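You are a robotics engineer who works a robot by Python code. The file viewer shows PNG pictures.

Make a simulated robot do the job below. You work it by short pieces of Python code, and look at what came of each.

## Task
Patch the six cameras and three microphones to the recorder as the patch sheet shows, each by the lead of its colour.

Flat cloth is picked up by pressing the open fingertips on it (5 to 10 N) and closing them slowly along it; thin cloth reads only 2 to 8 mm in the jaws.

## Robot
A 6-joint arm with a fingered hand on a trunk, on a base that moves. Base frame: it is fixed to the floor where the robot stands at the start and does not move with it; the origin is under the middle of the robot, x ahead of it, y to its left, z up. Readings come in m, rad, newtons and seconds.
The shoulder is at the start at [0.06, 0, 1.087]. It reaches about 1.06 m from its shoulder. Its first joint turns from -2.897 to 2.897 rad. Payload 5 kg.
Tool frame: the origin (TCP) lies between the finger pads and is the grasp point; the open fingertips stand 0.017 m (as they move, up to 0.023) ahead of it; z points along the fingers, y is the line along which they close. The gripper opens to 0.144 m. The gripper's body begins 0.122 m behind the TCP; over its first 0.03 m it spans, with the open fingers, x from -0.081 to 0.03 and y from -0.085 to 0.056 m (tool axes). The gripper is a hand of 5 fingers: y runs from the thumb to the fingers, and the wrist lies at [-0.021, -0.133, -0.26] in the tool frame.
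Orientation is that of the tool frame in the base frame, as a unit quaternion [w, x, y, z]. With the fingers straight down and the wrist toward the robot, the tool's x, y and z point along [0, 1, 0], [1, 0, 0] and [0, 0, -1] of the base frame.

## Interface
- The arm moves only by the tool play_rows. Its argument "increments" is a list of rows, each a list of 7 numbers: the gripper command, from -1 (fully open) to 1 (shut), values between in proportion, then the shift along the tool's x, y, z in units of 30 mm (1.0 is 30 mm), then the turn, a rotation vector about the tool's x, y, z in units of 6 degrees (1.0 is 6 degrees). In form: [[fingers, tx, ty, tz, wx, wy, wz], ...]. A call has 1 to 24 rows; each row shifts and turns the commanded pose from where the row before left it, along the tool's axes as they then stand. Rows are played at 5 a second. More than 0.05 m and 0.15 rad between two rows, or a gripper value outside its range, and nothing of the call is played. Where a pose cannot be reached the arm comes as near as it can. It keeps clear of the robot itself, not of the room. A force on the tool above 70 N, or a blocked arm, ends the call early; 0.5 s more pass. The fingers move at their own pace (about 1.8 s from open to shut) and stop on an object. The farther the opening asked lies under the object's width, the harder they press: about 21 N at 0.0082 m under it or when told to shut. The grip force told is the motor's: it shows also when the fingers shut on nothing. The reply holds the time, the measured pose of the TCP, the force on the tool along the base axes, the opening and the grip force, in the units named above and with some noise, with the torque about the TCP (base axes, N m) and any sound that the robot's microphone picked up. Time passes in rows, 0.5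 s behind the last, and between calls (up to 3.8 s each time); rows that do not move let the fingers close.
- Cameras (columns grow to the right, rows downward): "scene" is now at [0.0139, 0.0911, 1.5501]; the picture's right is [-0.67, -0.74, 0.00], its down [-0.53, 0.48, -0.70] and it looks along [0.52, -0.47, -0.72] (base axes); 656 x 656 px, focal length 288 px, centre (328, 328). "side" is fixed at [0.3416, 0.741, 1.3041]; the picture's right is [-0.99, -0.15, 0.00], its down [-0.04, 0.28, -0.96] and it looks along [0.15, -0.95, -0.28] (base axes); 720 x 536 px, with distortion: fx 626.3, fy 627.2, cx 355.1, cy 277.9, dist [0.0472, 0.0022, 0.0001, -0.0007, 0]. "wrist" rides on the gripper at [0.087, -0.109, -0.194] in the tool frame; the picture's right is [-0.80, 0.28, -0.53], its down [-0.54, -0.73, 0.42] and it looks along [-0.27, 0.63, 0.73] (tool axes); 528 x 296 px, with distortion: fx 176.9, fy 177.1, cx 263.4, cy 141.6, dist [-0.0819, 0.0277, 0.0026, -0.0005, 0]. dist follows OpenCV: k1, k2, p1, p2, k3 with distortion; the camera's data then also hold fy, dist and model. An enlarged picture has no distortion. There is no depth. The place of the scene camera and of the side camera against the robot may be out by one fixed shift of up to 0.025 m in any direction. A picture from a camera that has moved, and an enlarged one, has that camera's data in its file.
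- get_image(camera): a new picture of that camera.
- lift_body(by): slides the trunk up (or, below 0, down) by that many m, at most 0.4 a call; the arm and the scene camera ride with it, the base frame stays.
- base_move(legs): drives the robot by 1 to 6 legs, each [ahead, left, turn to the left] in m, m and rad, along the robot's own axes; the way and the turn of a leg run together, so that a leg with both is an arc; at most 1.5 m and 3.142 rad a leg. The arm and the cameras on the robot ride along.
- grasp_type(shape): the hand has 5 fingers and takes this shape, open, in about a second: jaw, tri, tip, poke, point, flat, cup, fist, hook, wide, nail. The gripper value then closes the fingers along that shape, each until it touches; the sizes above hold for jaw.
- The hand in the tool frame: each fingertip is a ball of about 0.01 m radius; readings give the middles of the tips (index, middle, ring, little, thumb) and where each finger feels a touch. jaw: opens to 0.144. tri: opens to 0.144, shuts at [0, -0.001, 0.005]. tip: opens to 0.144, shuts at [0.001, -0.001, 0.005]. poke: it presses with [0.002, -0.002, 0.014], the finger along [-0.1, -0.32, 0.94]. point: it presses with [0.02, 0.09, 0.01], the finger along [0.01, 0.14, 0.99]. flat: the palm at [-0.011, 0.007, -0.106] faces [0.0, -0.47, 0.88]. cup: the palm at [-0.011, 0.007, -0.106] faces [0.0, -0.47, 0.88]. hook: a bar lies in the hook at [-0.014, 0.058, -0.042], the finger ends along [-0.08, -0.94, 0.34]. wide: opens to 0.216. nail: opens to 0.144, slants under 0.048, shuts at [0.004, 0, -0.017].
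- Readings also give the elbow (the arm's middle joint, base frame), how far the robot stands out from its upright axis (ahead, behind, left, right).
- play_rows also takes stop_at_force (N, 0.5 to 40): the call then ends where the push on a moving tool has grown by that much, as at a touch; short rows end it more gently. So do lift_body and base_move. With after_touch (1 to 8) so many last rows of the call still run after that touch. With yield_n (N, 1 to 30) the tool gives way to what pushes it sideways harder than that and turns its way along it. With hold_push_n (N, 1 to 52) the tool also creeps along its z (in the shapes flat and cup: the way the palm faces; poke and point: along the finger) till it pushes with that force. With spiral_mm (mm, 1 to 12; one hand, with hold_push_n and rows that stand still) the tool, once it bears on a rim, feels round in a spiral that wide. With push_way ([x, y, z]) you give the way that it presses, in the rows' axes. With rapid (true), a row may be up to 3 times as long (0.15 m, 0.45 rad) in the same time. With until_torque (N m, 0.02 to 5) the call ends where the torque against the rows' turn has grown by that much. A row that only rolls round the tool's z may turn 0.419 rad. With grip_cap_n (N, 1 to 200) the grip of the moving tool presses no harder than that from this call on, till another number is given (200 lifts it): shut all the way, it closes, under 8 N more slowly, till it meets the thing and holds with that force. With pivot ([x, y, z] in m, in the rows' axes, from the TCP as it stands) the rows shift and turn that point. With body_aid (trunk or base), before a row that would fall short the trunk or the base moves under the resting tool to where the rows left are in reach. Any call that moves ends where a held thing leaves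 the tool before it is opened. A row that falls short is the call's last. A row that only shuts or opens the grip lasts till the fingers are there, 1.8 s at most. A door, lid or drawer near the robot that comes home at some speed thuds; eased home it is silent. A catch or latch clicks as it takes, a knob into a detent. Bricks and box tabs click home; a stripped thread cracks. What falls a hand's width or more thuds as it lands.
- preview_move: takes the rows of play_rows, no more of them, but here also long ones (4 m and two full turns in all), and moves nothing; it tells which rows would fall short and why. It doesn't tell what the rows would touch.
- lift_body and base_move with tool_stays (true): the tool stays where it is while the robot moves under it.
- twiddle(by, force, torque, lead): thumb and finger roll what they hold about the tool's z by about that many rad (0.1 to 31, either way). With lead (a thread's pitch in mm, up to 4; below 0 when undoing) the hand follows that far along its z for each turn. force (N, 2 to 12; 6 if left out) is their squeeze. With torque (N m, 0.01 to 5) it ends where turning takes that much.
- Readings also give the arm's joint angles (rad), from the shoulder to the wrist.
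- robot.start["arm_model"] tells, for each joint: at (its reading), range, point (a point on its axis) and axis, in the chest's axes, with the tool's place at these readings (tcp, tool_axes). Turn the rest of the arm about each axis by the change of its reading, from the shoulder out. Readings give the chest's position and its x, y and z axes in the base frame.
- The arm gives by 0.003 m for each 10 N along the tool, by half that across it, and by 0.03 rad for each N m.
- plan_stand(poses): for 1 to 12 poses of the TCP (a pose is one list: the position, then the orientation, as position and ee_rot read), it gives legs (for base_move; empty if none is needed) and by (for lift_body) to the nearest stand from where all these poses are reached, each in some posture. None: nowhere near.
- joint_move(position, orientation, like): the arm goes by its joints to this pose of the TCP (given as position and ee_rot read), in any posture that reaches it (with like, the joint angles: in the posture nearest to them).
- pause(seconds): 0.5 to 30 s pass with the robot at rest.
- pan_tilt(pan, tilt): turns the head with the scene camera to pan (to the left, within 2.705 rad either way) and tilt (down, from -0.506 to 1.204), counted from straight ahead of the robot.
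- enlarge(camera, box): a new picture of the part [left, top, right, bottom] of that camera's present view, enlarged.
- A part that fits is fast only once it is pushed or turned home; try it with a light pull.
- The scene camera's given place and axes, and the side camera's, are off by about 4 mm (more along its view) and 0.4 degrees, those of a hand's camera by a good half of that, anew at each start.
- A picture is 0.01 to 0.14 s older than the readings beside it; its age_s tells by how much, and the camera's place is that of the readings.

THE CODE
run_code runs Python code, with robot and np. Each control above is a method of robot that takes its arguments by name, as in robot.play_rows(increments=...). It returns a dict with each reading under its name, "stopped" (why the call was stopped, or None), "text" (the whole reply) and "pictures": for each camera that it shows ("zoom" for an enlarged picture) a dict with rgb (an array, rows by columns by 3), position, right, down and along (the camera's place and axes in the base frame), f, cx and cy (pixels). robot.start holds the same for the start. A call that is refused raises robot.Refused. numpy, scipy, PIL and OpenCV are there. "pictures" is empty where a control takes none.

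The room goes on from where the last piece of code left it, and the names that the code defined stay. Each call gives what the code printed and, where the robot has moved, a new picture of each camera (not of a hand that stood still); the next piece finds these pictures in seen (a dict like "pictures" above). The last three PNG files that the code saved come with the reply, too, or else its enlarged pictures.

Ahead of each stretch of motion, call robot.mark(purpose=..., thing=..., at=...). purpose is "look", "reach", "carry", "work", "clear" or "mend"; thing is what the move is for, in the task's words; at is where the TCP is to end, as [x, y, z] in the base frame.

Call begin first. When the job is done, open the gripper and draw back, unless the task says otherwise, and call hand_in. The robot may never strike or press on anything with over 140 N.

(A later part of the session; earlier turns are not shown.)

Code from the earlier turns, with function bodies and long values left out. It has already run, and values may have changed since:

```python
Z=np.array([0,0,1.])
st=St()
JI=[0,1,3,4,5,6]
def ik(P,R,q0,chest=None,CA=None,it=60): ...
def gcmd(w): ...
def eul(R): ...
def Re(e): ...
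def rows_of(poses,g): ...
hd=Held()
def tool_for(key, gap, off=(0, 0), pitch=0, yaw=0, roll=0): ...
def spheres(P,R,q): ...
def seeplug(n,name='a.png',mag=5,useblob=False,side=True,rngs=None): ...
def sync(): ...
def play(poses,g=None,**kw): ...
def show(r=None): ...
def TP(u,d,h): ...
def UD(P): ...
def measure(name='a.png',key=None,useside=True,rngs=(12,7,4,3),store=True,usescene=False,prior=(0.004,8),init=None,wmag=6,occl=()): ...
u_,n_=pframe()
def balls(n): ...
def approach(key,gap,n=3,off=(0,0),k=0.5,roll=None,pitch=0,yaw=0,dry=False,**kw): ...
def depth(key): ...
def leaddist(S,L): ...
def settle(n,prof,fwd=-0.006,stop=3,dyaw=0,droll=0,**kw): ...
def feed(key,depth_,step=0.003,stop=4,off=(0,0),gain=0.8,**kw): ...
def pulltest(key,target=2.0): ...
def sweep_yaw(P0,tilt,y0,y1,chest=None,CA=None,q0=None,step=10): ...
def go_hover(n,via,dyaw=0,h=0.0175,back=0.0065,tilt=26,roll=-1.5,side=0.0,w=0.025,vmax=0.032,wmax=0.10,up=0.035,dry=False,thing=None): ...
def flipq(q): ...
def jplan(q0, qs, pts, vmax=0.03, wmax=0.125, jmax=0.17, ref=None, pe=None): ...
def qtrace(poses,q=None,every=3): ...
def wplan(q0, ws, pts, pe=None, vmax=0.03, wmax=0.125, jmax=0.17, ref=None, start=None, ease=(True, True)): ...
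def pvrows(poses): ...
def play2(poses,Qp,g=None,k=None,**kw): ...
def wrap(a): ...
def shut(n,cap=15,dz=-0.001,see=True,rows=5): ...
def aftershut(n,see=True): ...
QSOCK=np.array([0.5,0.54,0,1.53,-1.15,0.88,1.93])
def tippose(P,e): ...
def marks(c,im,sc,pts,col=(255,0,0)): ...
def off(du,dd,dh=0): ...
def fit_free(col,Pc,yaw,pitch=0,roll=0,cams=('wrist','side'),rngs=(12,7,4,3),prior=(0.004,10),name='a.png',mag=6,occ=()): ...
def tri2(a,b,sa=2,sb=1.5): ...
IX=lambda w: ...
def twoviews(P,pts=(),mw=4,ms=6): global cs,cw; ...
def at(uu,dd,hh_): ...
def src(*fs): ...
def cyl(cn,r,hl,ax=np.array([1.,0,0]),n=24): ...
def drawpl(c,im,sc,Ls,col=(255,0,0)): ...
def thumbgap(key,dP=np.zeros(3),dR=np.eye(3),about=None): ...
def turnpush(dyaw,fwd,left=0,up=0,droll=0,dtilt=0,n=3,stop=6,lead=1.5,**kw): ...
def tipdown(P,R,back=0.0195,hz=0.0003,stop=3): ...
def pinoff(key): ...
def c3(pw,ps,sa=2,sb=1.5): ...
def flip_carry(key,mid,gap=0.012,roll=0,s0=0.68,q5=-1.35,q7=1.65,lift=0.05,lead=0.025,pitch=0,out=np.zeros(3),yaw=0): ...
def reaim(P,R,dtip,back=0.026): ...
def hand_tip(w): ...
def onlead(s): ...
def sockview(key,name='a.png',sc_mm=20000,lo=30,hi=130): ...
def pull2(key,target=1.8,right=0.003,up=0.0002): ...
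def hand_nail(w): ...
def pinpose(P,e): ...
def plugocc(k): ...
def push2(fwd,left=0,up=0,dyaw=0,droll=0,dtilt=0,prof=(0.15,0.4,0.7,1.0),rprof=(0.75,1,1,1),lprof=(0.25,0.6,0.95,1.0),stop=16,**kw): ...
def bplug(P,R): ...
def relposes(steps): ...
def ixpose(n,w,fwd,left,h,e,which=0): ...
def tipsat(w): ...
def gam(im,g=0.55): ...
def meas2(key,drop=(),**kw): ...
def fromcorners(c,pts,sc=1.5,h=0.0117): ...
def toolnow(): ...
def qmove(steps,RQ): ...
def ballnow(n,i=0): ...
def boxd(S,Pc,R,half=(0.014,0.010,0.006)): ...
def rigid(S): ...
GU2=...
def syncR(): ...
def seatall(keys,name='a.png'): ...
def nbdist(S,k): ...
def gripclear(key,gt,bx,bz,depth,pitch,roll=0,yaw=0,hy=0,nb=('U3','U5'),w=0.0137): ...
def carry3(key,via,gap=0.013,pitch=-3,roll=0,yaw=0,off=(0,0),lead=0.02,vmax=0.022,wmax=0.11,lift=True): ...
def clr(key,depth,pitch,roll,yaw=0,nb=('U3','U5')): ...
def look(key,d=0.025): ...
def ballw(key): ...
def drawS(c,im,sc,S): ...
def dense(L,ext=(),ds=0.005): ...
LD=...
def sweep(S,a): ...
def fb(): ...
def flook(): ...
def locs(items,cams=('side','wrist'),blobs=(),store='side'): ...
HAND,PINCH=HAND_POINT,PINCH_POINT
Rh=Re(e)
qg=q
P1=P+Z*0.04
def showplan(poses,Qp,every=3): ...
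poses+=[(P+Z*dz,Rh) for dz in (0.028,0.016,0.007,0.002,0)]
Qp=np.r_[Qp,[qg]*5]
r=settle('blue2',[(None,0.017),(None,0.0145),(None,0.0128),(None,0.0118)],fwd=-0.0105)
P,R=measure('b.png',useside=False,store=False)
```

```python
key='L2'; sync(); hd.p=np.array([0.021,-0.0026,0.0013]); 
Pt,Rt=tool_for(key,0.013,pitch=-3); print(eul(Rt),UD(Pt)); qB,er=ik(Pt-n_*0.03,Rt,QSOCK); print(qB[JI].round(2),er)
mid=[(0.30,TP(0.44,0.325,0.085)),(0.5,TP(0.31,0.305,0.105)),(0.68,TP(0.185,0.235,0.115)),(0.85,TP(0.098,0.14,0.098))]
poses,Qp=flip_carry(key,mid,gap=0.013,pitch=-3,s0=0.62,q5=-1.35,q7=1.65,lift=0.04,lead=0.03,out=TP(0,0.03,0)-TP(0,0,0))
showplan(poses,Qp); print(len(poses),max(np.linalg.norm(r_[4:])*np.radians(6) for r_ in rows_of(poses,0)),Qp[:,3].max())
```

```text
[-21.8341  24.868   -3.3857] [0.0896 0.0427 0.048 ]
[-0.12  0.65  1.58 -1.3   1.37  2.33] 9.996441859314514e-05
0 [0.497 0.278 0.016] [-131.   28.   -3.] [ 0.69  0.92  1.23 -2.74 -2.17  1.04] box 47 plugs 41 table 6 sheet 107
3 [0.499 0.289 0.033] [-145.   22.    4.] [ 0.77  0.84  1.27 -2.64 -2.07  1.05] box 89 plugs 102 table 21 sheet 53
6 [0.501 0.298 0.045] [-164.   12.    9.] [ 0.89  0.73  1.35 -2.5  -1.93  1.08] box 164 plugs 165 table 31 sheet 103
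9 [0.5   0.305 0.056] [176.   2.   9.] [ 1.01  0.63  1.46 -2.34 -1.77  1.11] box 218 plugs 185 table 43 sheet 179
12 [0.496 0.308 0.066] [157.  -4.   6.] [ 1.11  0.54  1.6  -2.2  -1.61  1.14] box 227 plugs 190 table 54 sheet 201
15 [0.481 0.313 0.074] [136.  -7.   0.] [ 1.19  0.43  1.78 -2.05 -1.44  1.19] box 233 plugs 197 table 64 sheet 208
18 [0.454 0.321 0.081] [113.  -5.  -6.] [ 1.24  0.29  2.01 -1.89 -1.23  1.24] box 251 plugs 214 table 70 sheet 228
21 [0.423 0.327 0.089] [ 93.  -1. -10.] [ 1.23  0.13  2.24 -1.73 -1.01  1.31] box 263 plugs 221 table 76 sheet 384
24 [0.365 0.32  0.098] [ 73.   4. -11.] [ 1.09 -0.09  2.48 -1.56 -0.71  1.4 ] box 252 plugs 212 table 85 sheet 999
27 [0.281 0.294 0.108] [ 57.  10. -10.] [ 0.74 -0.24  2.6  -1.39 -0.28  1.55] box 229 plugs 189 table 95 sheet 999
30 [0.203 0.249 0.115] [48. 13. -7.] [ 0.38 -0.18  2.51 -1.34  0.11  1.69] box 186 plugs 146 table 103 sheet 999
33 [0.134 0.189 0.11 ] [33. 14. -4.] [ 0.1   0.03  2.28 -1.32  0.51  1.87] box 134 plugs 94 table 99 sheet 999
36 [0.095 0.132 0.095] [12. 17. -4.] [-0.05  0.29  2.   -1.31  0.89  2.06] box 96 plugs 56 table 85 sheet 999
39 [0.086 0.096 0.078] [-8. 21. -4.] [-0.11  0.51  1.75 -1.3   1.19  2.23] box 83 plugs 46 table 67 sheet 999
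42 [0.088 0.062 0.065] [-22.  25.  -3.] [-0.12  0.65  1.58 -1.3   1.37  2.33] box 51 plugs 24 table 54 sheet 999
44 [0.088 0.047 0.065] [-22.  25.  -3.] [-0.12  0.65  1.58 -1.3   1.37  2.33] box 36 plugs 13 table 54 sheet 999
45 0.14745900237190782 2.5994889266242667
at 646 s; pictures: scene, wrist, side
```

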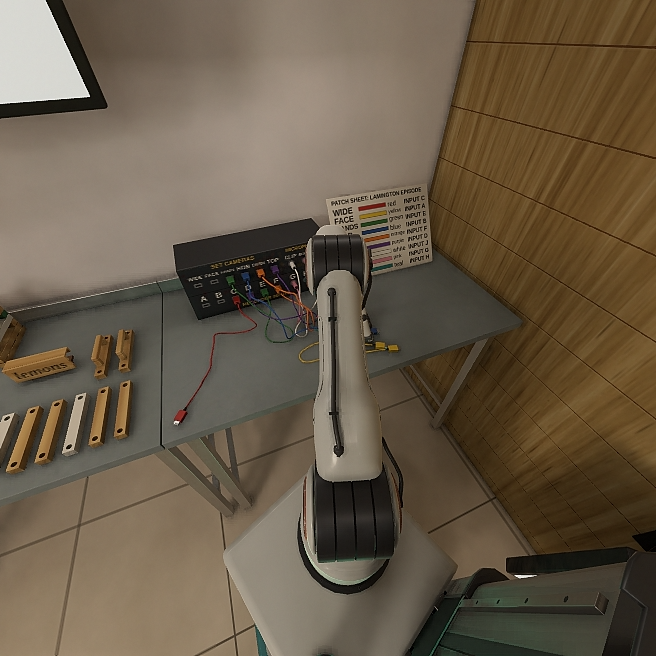

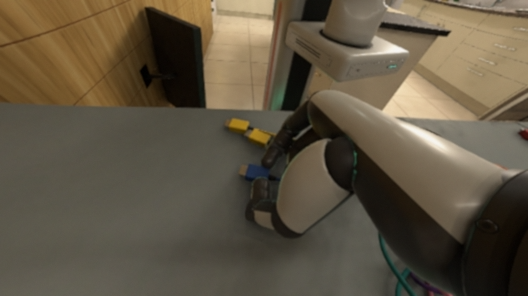

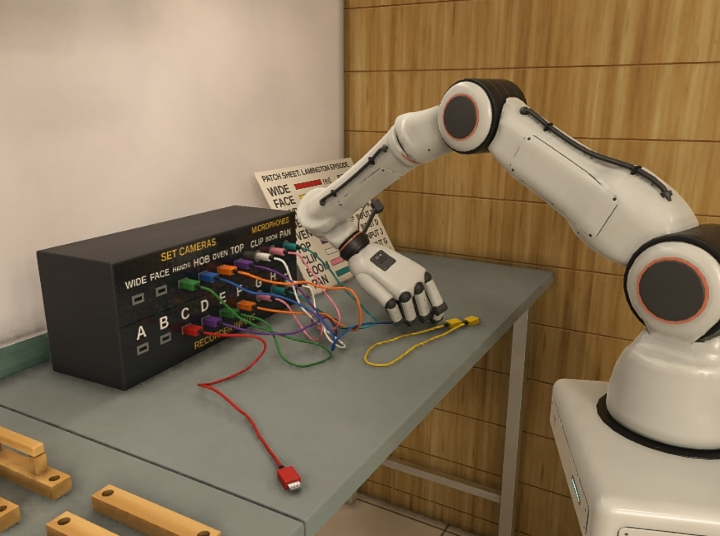

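```python
mid=[(0.28,TP(0.475,0.335,0.085)),(0.42,TP(0.385,0.295,0.108)),(0.55,TP(0.28,0.255,0.122)),(0.70,TP(0.165,0.21,0.12)),(0.85,TP(0.095,0.135,0.098))]
poses,Qp=flip_carry(key,mid,gap=0.013,pitch=-3,s0=0.62,q5=-1.2,q7=1.45,lift=0.045,lead=0.03,out=TP(0,0.035,0)-TP(0,0,0))
showplan(poses,Qp); print(len(poses),max(np.linalg.norm(r_[4:])*np.radians(6) for r_ in rows_of(poses,0)),Qp[:,3].max())
for k in ('blue','orange'): print(k,[int(leaddist(spheres(P_,R_,q_),LD[k][0][::3]).min()*1000) for (P_,R_),q_ in zip(poses,Qp)][12:])
print([int(leaddist(spheres(P_,R_,q_),GU2).min()*1000) for (P_,R_),q_ in zip(poses,Qp)][30:])
print(pvrows(poses[:24]))
```

```text
0 [0.497 0.278 0.016] [-131.   28.   -3.] [ 0.69  0.92  1.23 -2.74 -2.17  1.04] box 47 plugs 41 table 6 sheet 107
3 [0.499 0.288 0.033] [-144.   21.    3.] [ 0.77  0.84  1.27 -2.64 -2.09  1.04] box 87 plugs 100 table 21 sheet 51
6 [0.5   0.297 0.047] [-163.   10.    8.] [ 0.9   0.73  1.35 -2.47 -1.94  1.04] box 169 plugs 167 table 34 sheet 107
9 [0.499 0.305 0.059] [178.   0.   8.] [ 1.03  0.63  1.46 -2.31 -1.8   1.05] box 223 plugs 190 table 46 sheet 184
12 [0.497 0.313 0.068] [159.  -7.   4.] [ 1.14  0.54  1.6  -2.16 -1.65  1.07] box 235 plugs 197 table 57 sheet 211
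15 [0.493 0.321 0.075] [138. -10.  -2.] [ 1.24  0.45  1.77 -2.   -1.49  1.09] box 245 plugs 211 table 65 sheet 214
18 [0.484 0.33  0.081] [116.  -9.  -9.] [ 1.31  0.34  1.97 -1.83 -1.32  1.12] box 265 plugs 230 table 68 sheet 233
21 [0.468 0.335 0.088] [ 96.  -5. -13.] [ 1.34  0.2   2.17 -1.67 -1.13  1.15] box 276 plugs 235 table 74 sheet 253
24 [0.406 0.305 0.104] [ 76.   1. -15.] [ 1.17  0.01  2.4  -1.45 -0.81  1.22] box 241 plugs 201 table 87 sheet 999
27 [0.328 0.273 0.118] [ 63.   7. -15.] [ 0.88 -0.14  2.51 -1.28 -0.46  1.32] box 209 plugs 171 table 102 sheet 999
30 [0.246 0.243 0.122] [ 56.  10. -11.] [ 0.55 -0.17  2.5  -1.2  -0.1   1.42] box 179 plugs 142 table 109 sheet 999
33 [0.163 0.208 0.12 ] [45. 11. -5.] [ 0.23 -0.06  2.36 -1.2   0.3   1.57] box 145 plugs 107 table 108 sheet 999
36 [0.104 0.151 0.104] [25. 13. -2.] [ 0.02  0.19  2.09 -1.21  0.71  1.82] box 100 plugs 61 table 94 sheet 999
39 [0.088 0.114 0.088] [ 5. 16. -2.] [-0.06  0.39  1.87 -1.24  1.01  2.04] box 85 plugs 45 table 78 sheet 999
42 [0.085 0.085 0.071] [-15.  22.  -3.] [-0.11  0.58  1.65 -1.28  1.28  2.26] box 76 plugs 43 table 60 sheet 999
45 [0.088 0.052 0.065] [-22.  25.  -3.] [-0.12  0.65  1.58 -1.3   1.37  2.33] box 40 plugs 16 table 54 sheet 999
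46 [0.088 0.047 0.065] [-22.  25.  -3.] [-0.12  0.65  1.58 -1.3   1.37  2.33] box 36 plugs 13 table 54 sheet 999
47 0.15283378659270414 2.521731656139483
blue [187, 186, 185, 186, 187, 188, 190, 192, 193, 193, 188, 175, 152, 133, 113, 93, 76, 61, 48, 38, 37, 37, 32, 24, 19, 16, 14, 13, 14, 16, 18, 22, 23, 25, 26]
orange [89, 98, 101, 105, 111, 112, 111, 111, 110, 108, 101, 90, 76, 69, 68, 71, 77, 79, 81, 86, 93, 95, 93, 91, 89, 87, 85, 84, 85, 86, 87, 89, 83, 80, 79]
[105, 99, 95, 88, 76, 60, 43, 33, 27, 22, 19, 17, 16, 16, 4, -2, -4]
every row is in reach
at 646 s; pictures: scene, wrist, side
```

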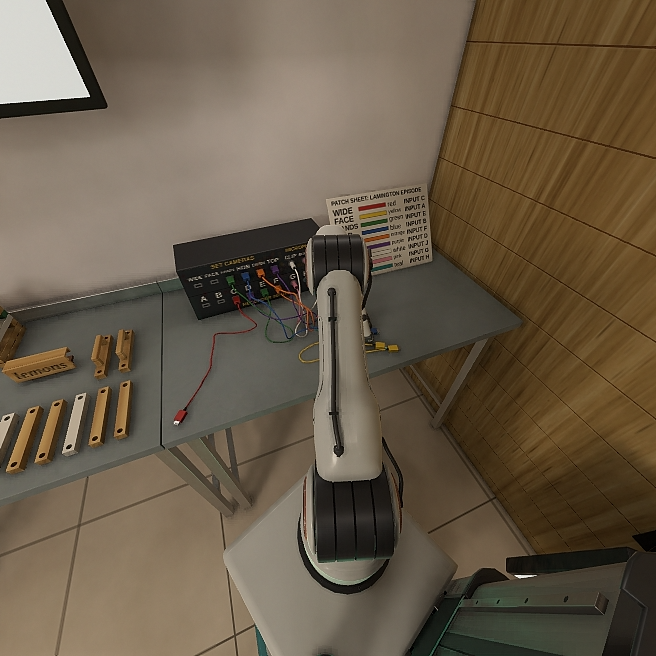

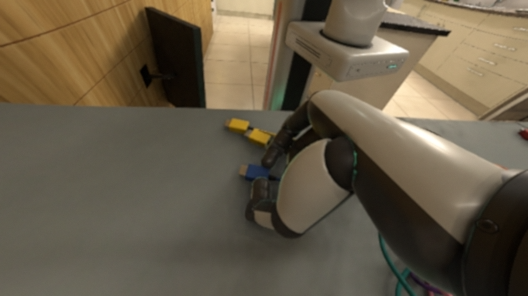

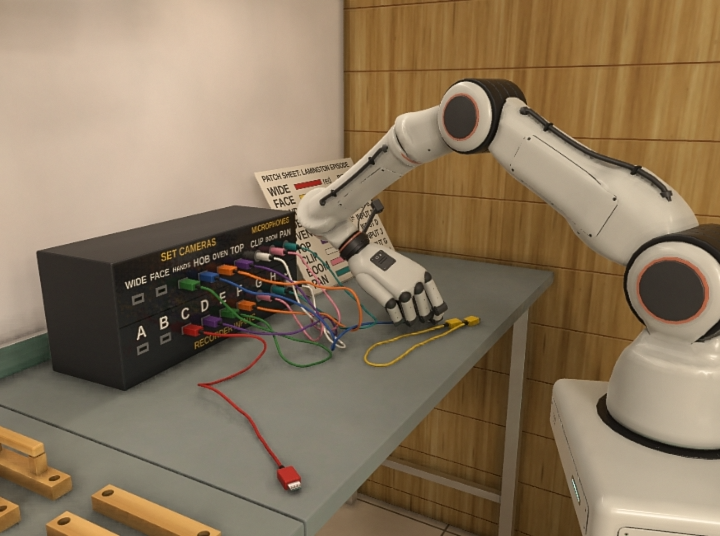

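```python
import inspect
s_=inspect.getsource(wplan).replace('241','721').replace('else 120','else 360'); exec(s_)
poses,Qp=flip_carry(key,mid,gap=0.013,pitch=-3,s0=0.62,q5=-1.2,q7=1.45,lift=0.045,lead=0.03,out=TP(0,0.035,0)-TP(0,0,0))
w_=[np.linalg.norm(r_[4:])*np.radians(6) for r_ in rows_of(poses,0)]; print(len(poses),max(w_)); assert max(w_[:24])<0.148
robot.mark(purpose='carry',thing='blue lead, plug to input B',at=list(poses[-1][0]))
r=play(poses[:24],1,grip_cap_n=200); show(); print(np.abs(st.q-Qp[23]).max())
twoviews(TP(0.36,0.2,0.07),[],mw=1.5,ms=3)
```

```text
47 0.13323017842279017
t 651.7 p [ 0.371  -0.3643  0.9405] eul [ 82.3  -1.6 -14.8] | off cmd (in,right,up) -0.4 -1.2 -0.7 | F back -0.4 right -0.4 up -0.1 | open 0.0135 grip 9.8
  tips [0.0037, 0.0164, -0.0154] [0.0036, -0.0192, -0.0184] touch [[0.0024, 0.0081, -0.0149], None, None, None, [0.0032, -0.0111, -0.0157]] q [ 1.257  0.077  2.328 -1.538 -0.932  1.201]
0.006301832621370851
at 652 s; pictures: scene, wrist, side, a.png, b.png
```

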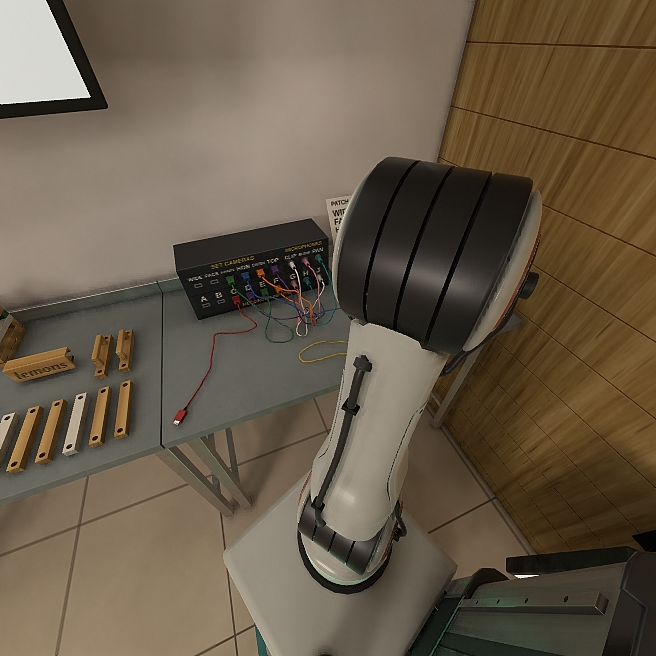

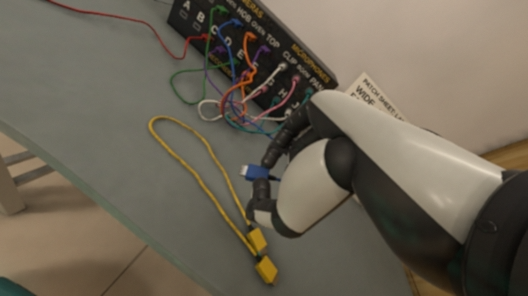

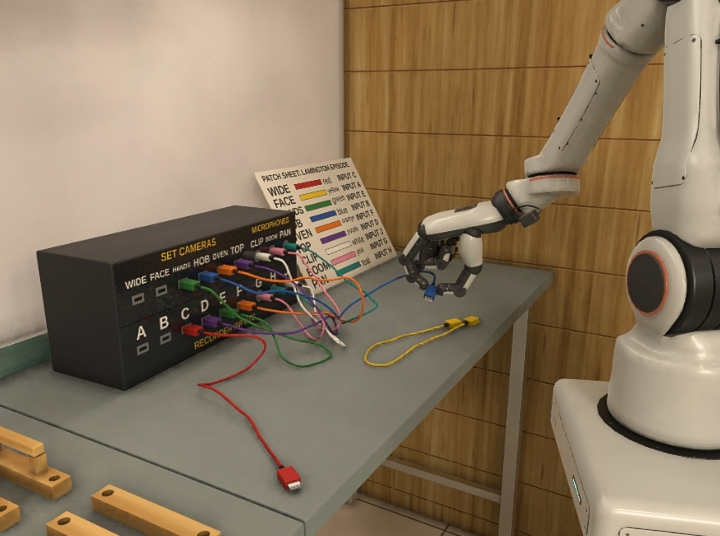

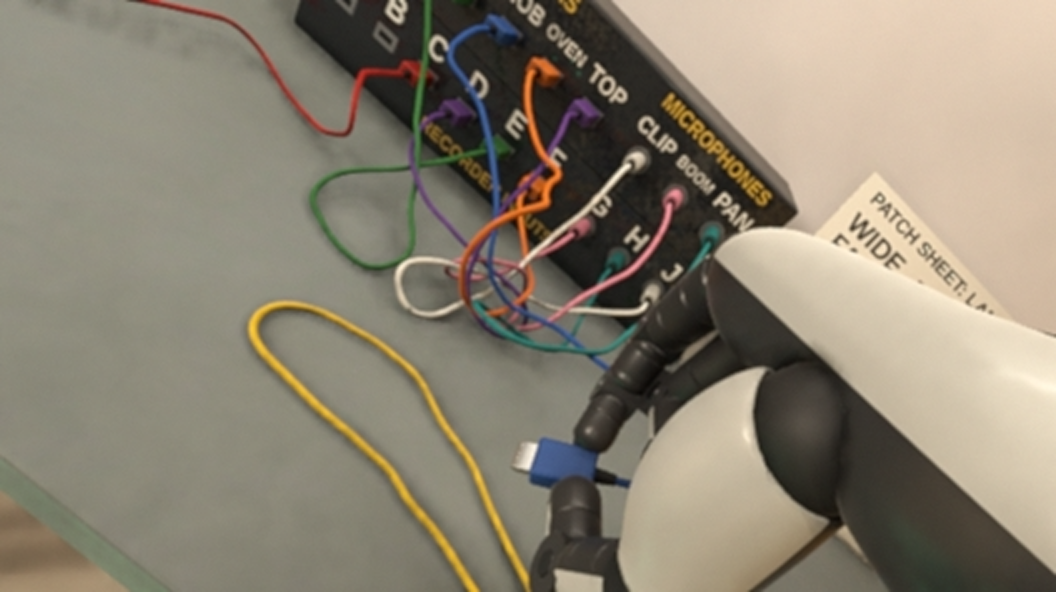

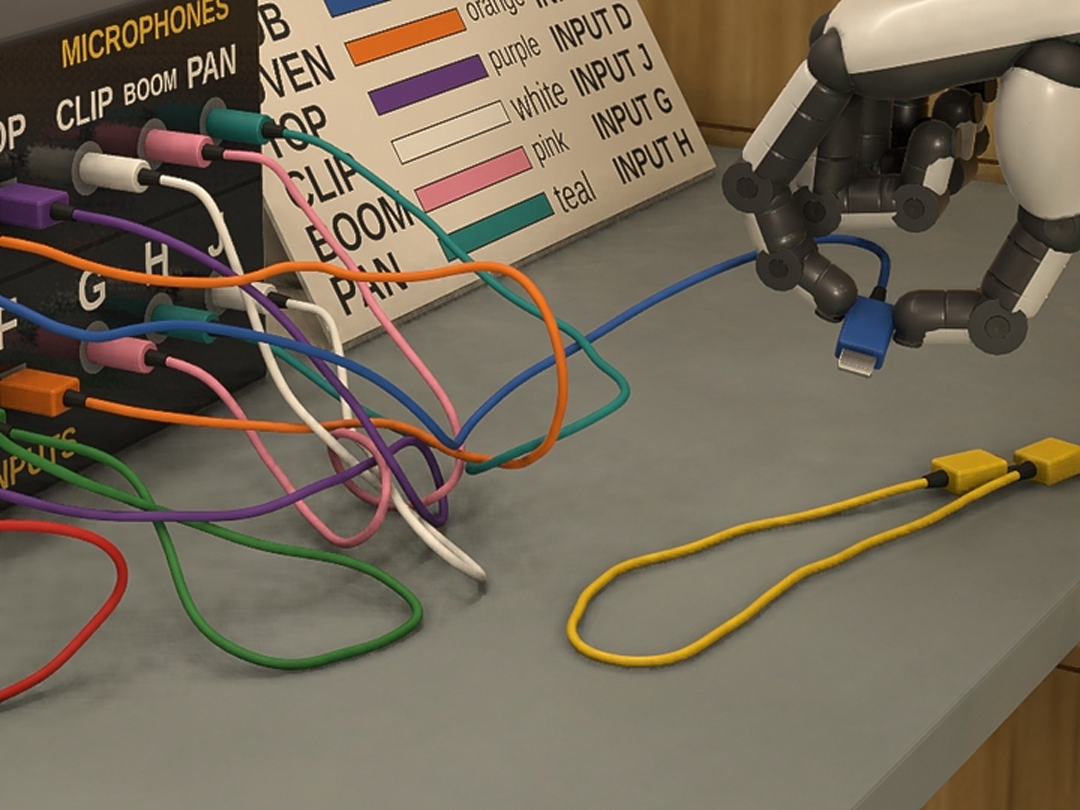

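```python
sync()
Rm=Re([8,17,-3]); pm=TP(0.098,0.125,0.092); qm,er=ik(pm-Rm@PINCH,Rm,Qp[38]); print(qm[JI].round(2),er)
poses2,Qp2=wplan(st.q,[(0.45,(-1.2,0.0,1.45)),(1.0,qm[4:7])],[(0.18,TP(0.355,0.282,0.114)),(0.42,TP(0.24,0.24,0.122)),(0.7,TP(0.14,0.19,0.115)),(1.0,pm)],pe=(pm-Rm@PINCH,Rm),vmax=0.026)
showplan(poses2,Qp2); print(len(poses2),Qp2[:,3].max(),pvrows(poses2)); assert Qp2[:,3].max()<2.55 and len(poses2)<=24
r=play(poses2,1); show(); print(np.abs(st.q-Qp2[-1]).max())
twoviews(TP(0.25,0.14,0.07),[],mw=1.5,ms=2.6)
```

```text
[-0.05  0.34  1.95 -1.28  0.95  2.07] 4.522582618341916e-06
0 [0.425 0.315 0.1  ] [ 80.  -1. -15.] [ 1.23  0.05  2.35 -1.51 -0.89  1.21] box 252 plugs 212 table 84 sheet 251
3 [0.362 0.285 0.113] [ 68.   3. -15.] [ 0.99 -0.1   2.48 -1.36 -0.57  1.27] box 221 plugs 183 table 97 sheet 999
6 [0.291 0.259 0.12 ] [ 60.   8. -13.] [ 0.72 -0.17  2.51 -1.24 -0.27  1.35] box 195 plugs 159 table 106 sheet 999
9 [0.22  0.232 0.122] [53. 11. -9.] [ 0.44 -0.14  2.46 -1.2   0.03  1.46] box 167 plugs 130 table 109 sheet 999
12 [0.151 0.2   0.117] [42. 12. -4.] [ 0.19 -0.02  2.32 -1.2   0.37  1.63] box 138 plugs 99 table 106 sheet 999
15 [0.112 0.153 0.104] [21. 14. -2.] [ 0.02  0.19  2.09 -1.24  0.74  1.89] box 107 plugs 68 table 94 sheet 999
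18 [0.098 0.125 0.092] [ 8. 17. -3.] [-0.05  0.34  1.95 -1.28  0.95  2.07] box 93 plugs 55 table 81 sheet 999
18 [0.098 0.125 0.092] [ 8. 17. -3.] [-0.05  0.34  1.95 -1.28  0.95  2.07] box 93 plugs 55 table 81 sheet 999
19 2.5128907938442877 every row is in reach
t 656.5 p [ 0.6624 -0.1097  0.9328] eul [ 8.3 17.1 -2.9] | off cmd (in,right,up) 0.4 0.8 -1.8 | F back 0.4 right -0.3 up -0.2 | open 0.0139 grip 9.7
  tips [0.0037, 0.0164, -0.0154] [0.0027, -0.0208, -0.0178] touch [[0.0033, 0.0095, -0.0161], None, None, None, [0.0028, -0.0105, -0.0161]] q [-0.044  0.332  1.955 -1.285  0.929  2.075]
0.016885396076219417
at 657 s; pictures: scene, wrist, side, a.png, b.png
```

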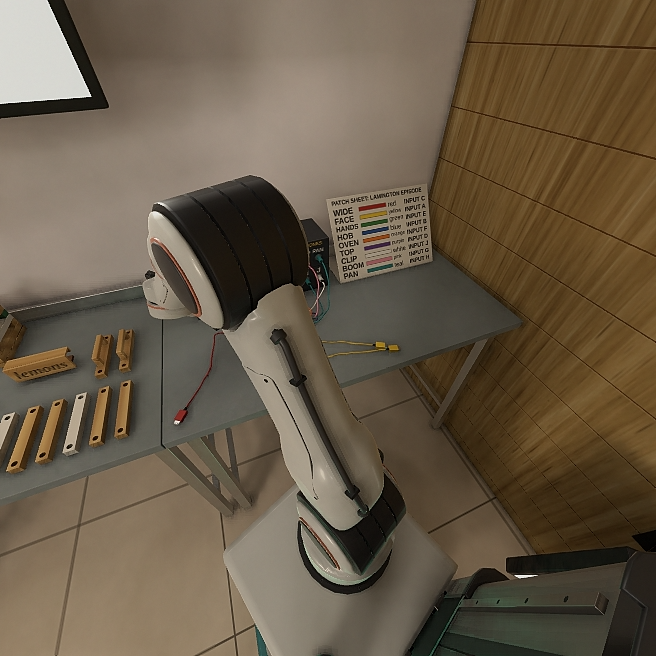

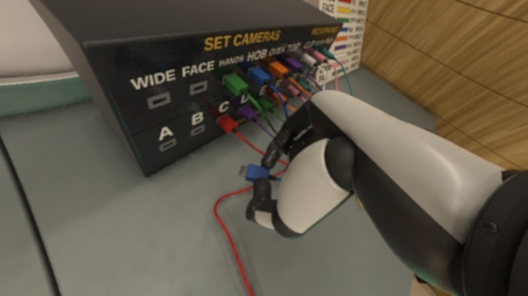

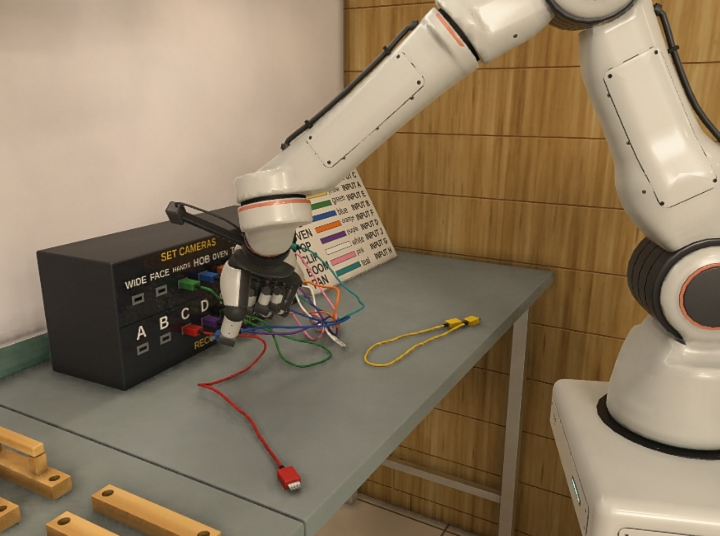

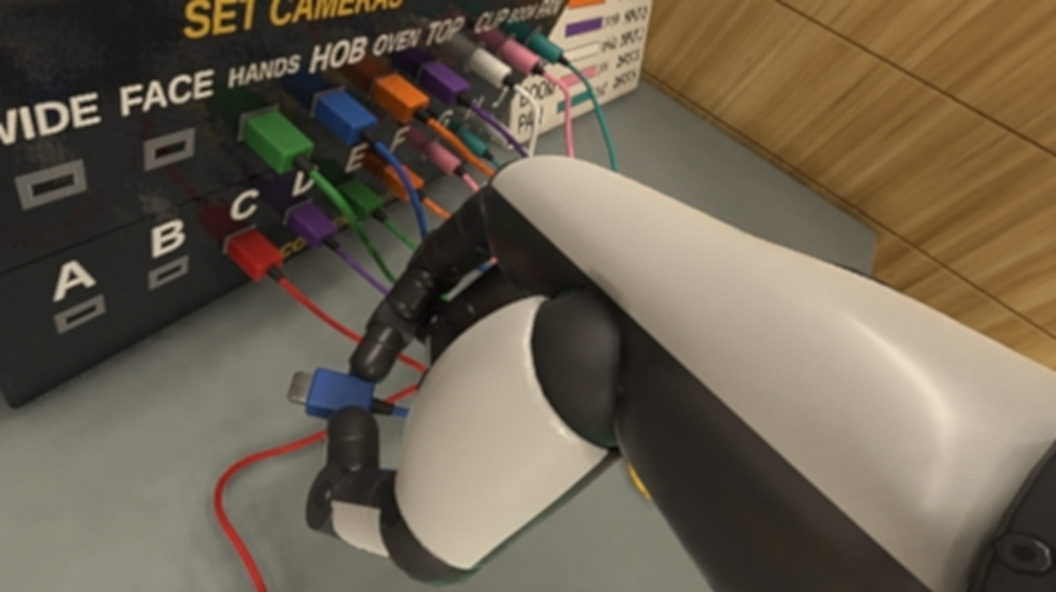

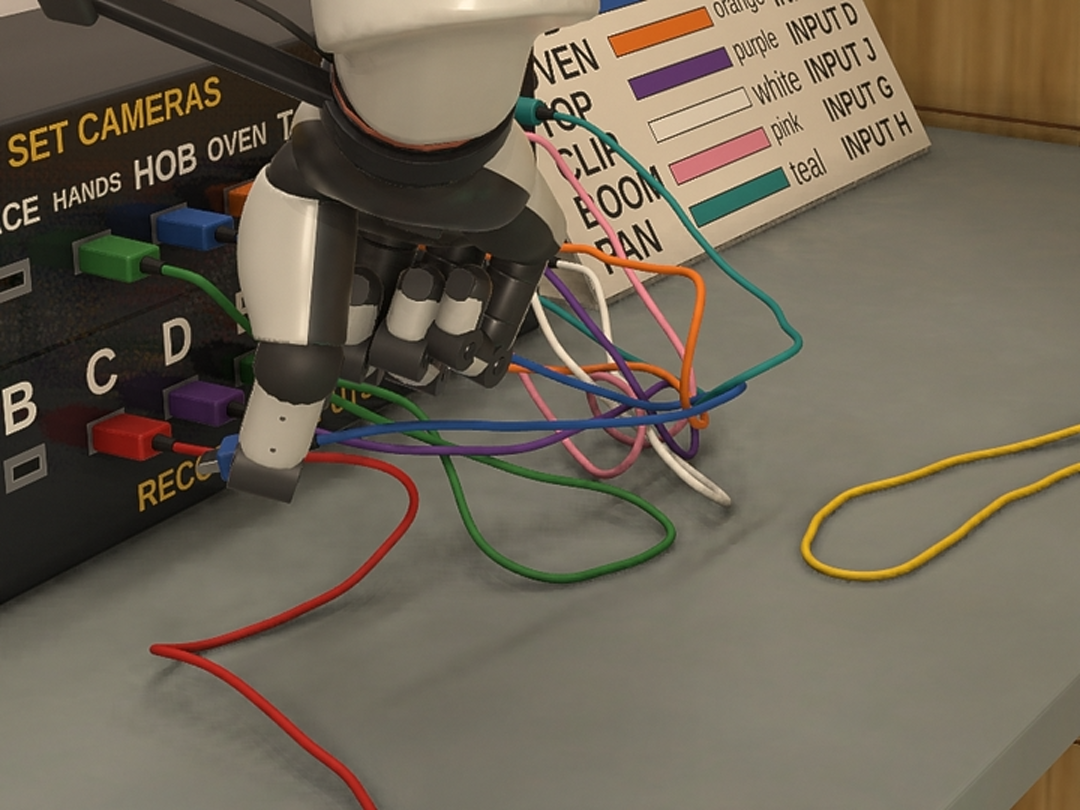

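```python
sync(); poses,m=carry3(key,[],gap=0.013,pitch=-3,off=(0,0.0005),lead=0.025,vmax=0.016,wmax=0.09,lift=False); assert m[2]<0.001
r=play(poses,1); show(); P,R=meas2(key,['L5'],occl=[plugocc('U4')]); bplug(P,R); look(key,0.04)
```

```text
rows 11, box 36 mm (row 10, ball 0), plugs 14 mm (row 10, ball 12), table 55, joint step 0.08, ik err 0.0000, q [-0.09  0.71  0.    1.46 -1.3   1.39  2.27]
end [0.09  0.043 0.049] [-21.8  24.9  -3.4]
t 659.2 p [ 0.741  -0.1268  0.9058] eul [-22.   24.7  -3.5] | off cmd (in,right,up) 0.6 0.1 -2.4 | F back 0.3 right 0.5 up 0.0 | open 0.0132 grip 9.1
  tips [0.0037, 0.0164, -0.0154] [0.0036, -0.0195, -0.0184] touch [[0.002, 0.0098, -0.0152], None, None, None, [0.0023, -0.0107, -0.0159]] q [-0.093  0.716  1.461 -1.295  1.395  2.267]
station fix [  0.2   0.9   0.7  -0.4   0.8 -10.4] ['L1', 'U1'] [('L3', 66), ('L4', 57)]
plug in tool [20.6 -2.2 -1.1] ypr in grip [4.7 0.9 2.5] pts [74, 43] err mm 0.06 wrist shift [ 0.1 -0.1  0.3]
tip vs L2: right 0.3 up 0.2 gap 13.8 mm | yaw 0.1 pitch -1.7 roll -0.5
  ball 0 [-22.9 -16.5   6.2] world [16.9 46.5  7.5]
  ball 4 [-21.4  19.4   7.2] world [-19.1  45.    8.2]
at 659 s; pictures: scene, wrist, side, a.png, b.png, c.png
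```

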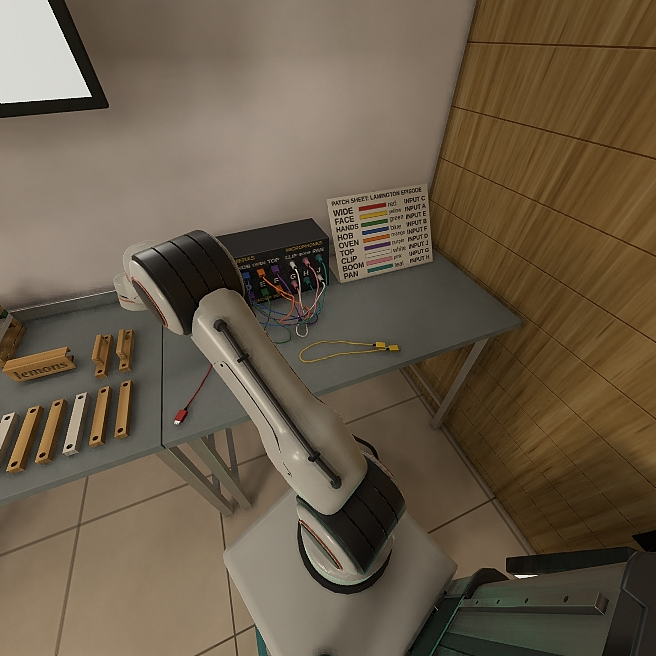

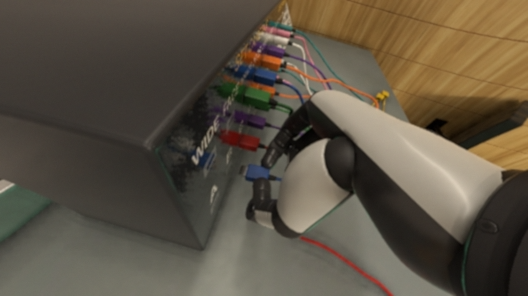

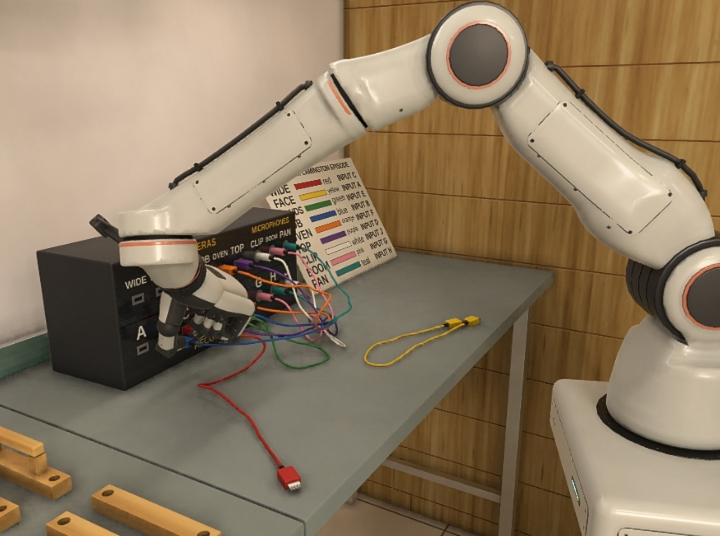

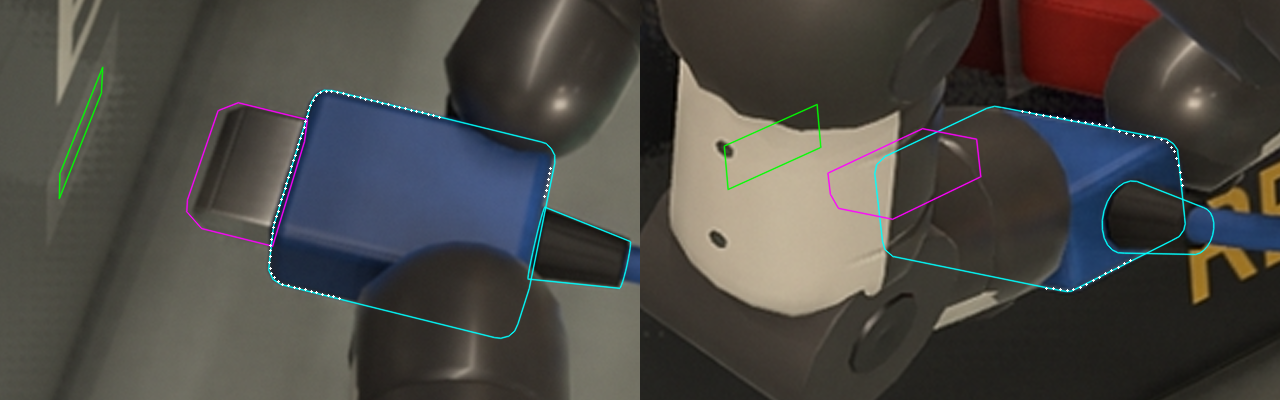

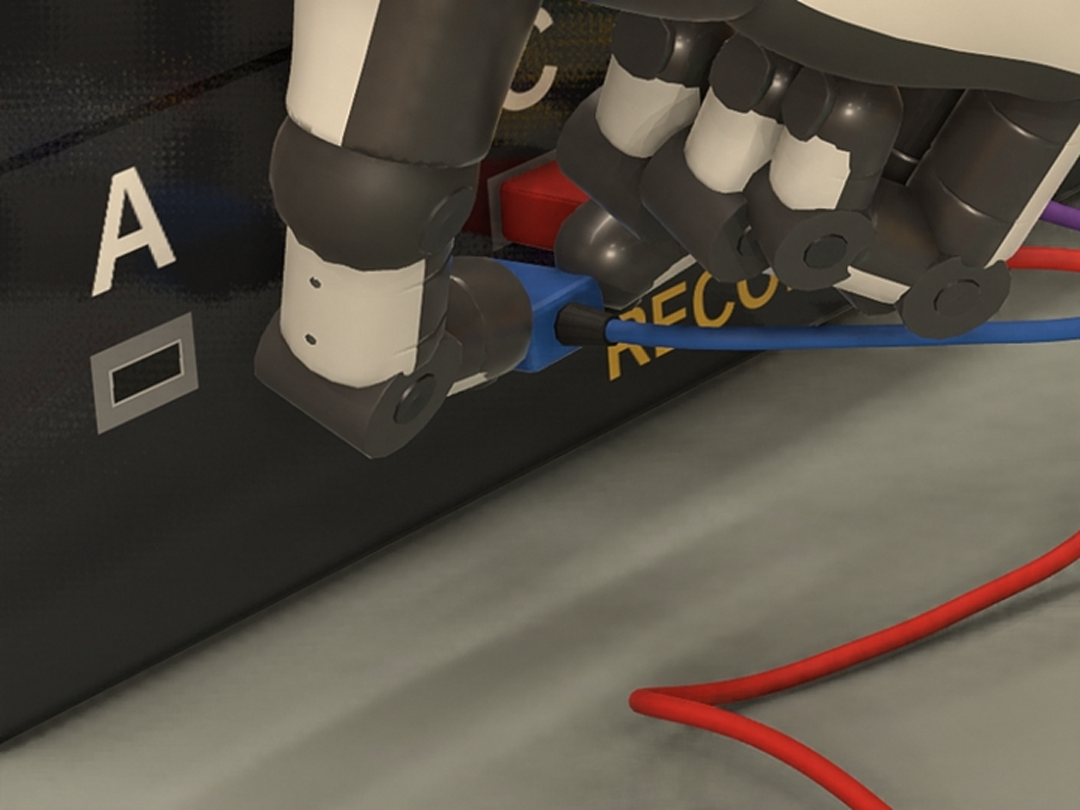

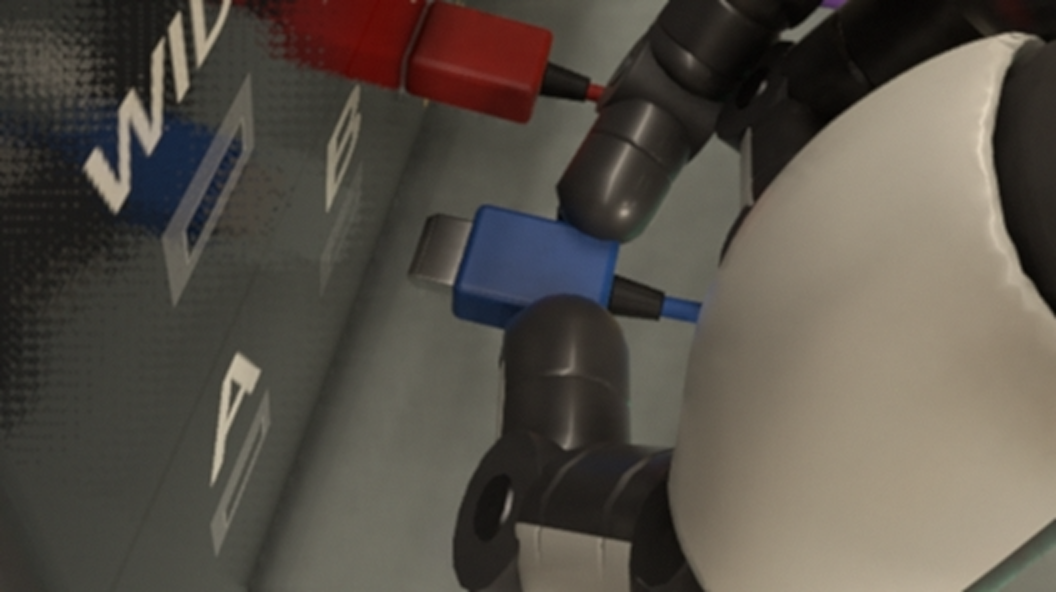

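```python
for pitch,roll in ((-2,-1),(-3,-1.5),(-4,-2)): print(pitch,roll,[clr(key,d,pitch,roll,nb=('L3','U3')) for d in (0.003,0.0055,0.010)])
sync()
robot.mark(purpose='carry',thing='blue lead, plug into input B',at=list(tool_for(key,-0.010)[0]))
r=approach(key,0.003,n=4,k=0.8,roll=-1.5,pitch=-3,yaw=-0.5,off=(0,0.0),grip_cap_n=200,stop_at_force=4); P,R=meas2(key,['L5'],occl=[plugocc('U4')]); bplug(P,R); look(key,0.04)
```

```text
-2 -1 [([5.0, 2.3], [-21.9, 24.4, -4.0]), ([3.6, -0.1], [-21.9, 24.4, -4.0]), ([1.8, -4.4], [-21.9, 24.4, -4.0])]
-3 -1.5 [([5.6, 1.2], [-21.7, 23.4, -4.6]), ([4.3, -1.2], [-21.7, 23.4, -4.6]), ([2.7, -5.3], [-21.7, 23.4, -4.6])]
-4 -2 [([6.1, 0.2], [-21.4, 22.4, -5.2]), ([5.1, -2.1], [-21.4, 22.4, -5.2]), ([3.7, -5.9], [-21.4, 22.4, -5.2])]
seated: [-22.2  23.4  -4.6] rows 1, box 8 mm (row 0, ball 0), plugs -7 mm (row 0, ball 16), table 52, joint step 0.16, ik err 0.0000, q [-0.08  0.81  0.    1.3  -1.3   1.48  2.16]
STOPPED: stopped in row 4: the force on the tool changed by as much as was asked; the commanded pose now lies on the ro
t 660.6 p [ 0.7466 -0.1302  0.9056] eul [-22.7  23.8  -4.2] | off cmd (in,right,up) -0.0 1.6 -2.1 | F back 2.6 right 1.2 up -1.3 | open 0.0118 grip 21.4
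  tips [0.0036, 0.0155, -0.0153] [0.0036, -0.0195, -0.0184] touch [[0.0009, 0.0096, -0.0118], None, None, None, [0.0006, -0.0116, -0.0131]] q [-0.089  0.752  1.395 -1.299  1.449  2.218]
station fix [ 0.7  1.2 -0.1  0.8 -0.8  0.4] [] [('L3', 67), ('L4', 57)]
plug in tool [20.7 -3.5 -1.6] ypr in grip [5.9 1.7 4.3] pts [71, 43] err mm 0.06 wrist shift [0.3 0.1 0.1]
tip vs L2: right 0.7 up 0.1 gap 7.2 mm | yaw 0.3 pitch -1.8 roll 0.8
  ball 0 [-23.2 -16.2   6.4] world [17.2 40.   7.3]
  ball 4 [-20.9  18.8   6.4] world [-17.9  38.    7.8]
at 661 s; pictures: scene, wrist, side, a.png, b.png, c.png
```

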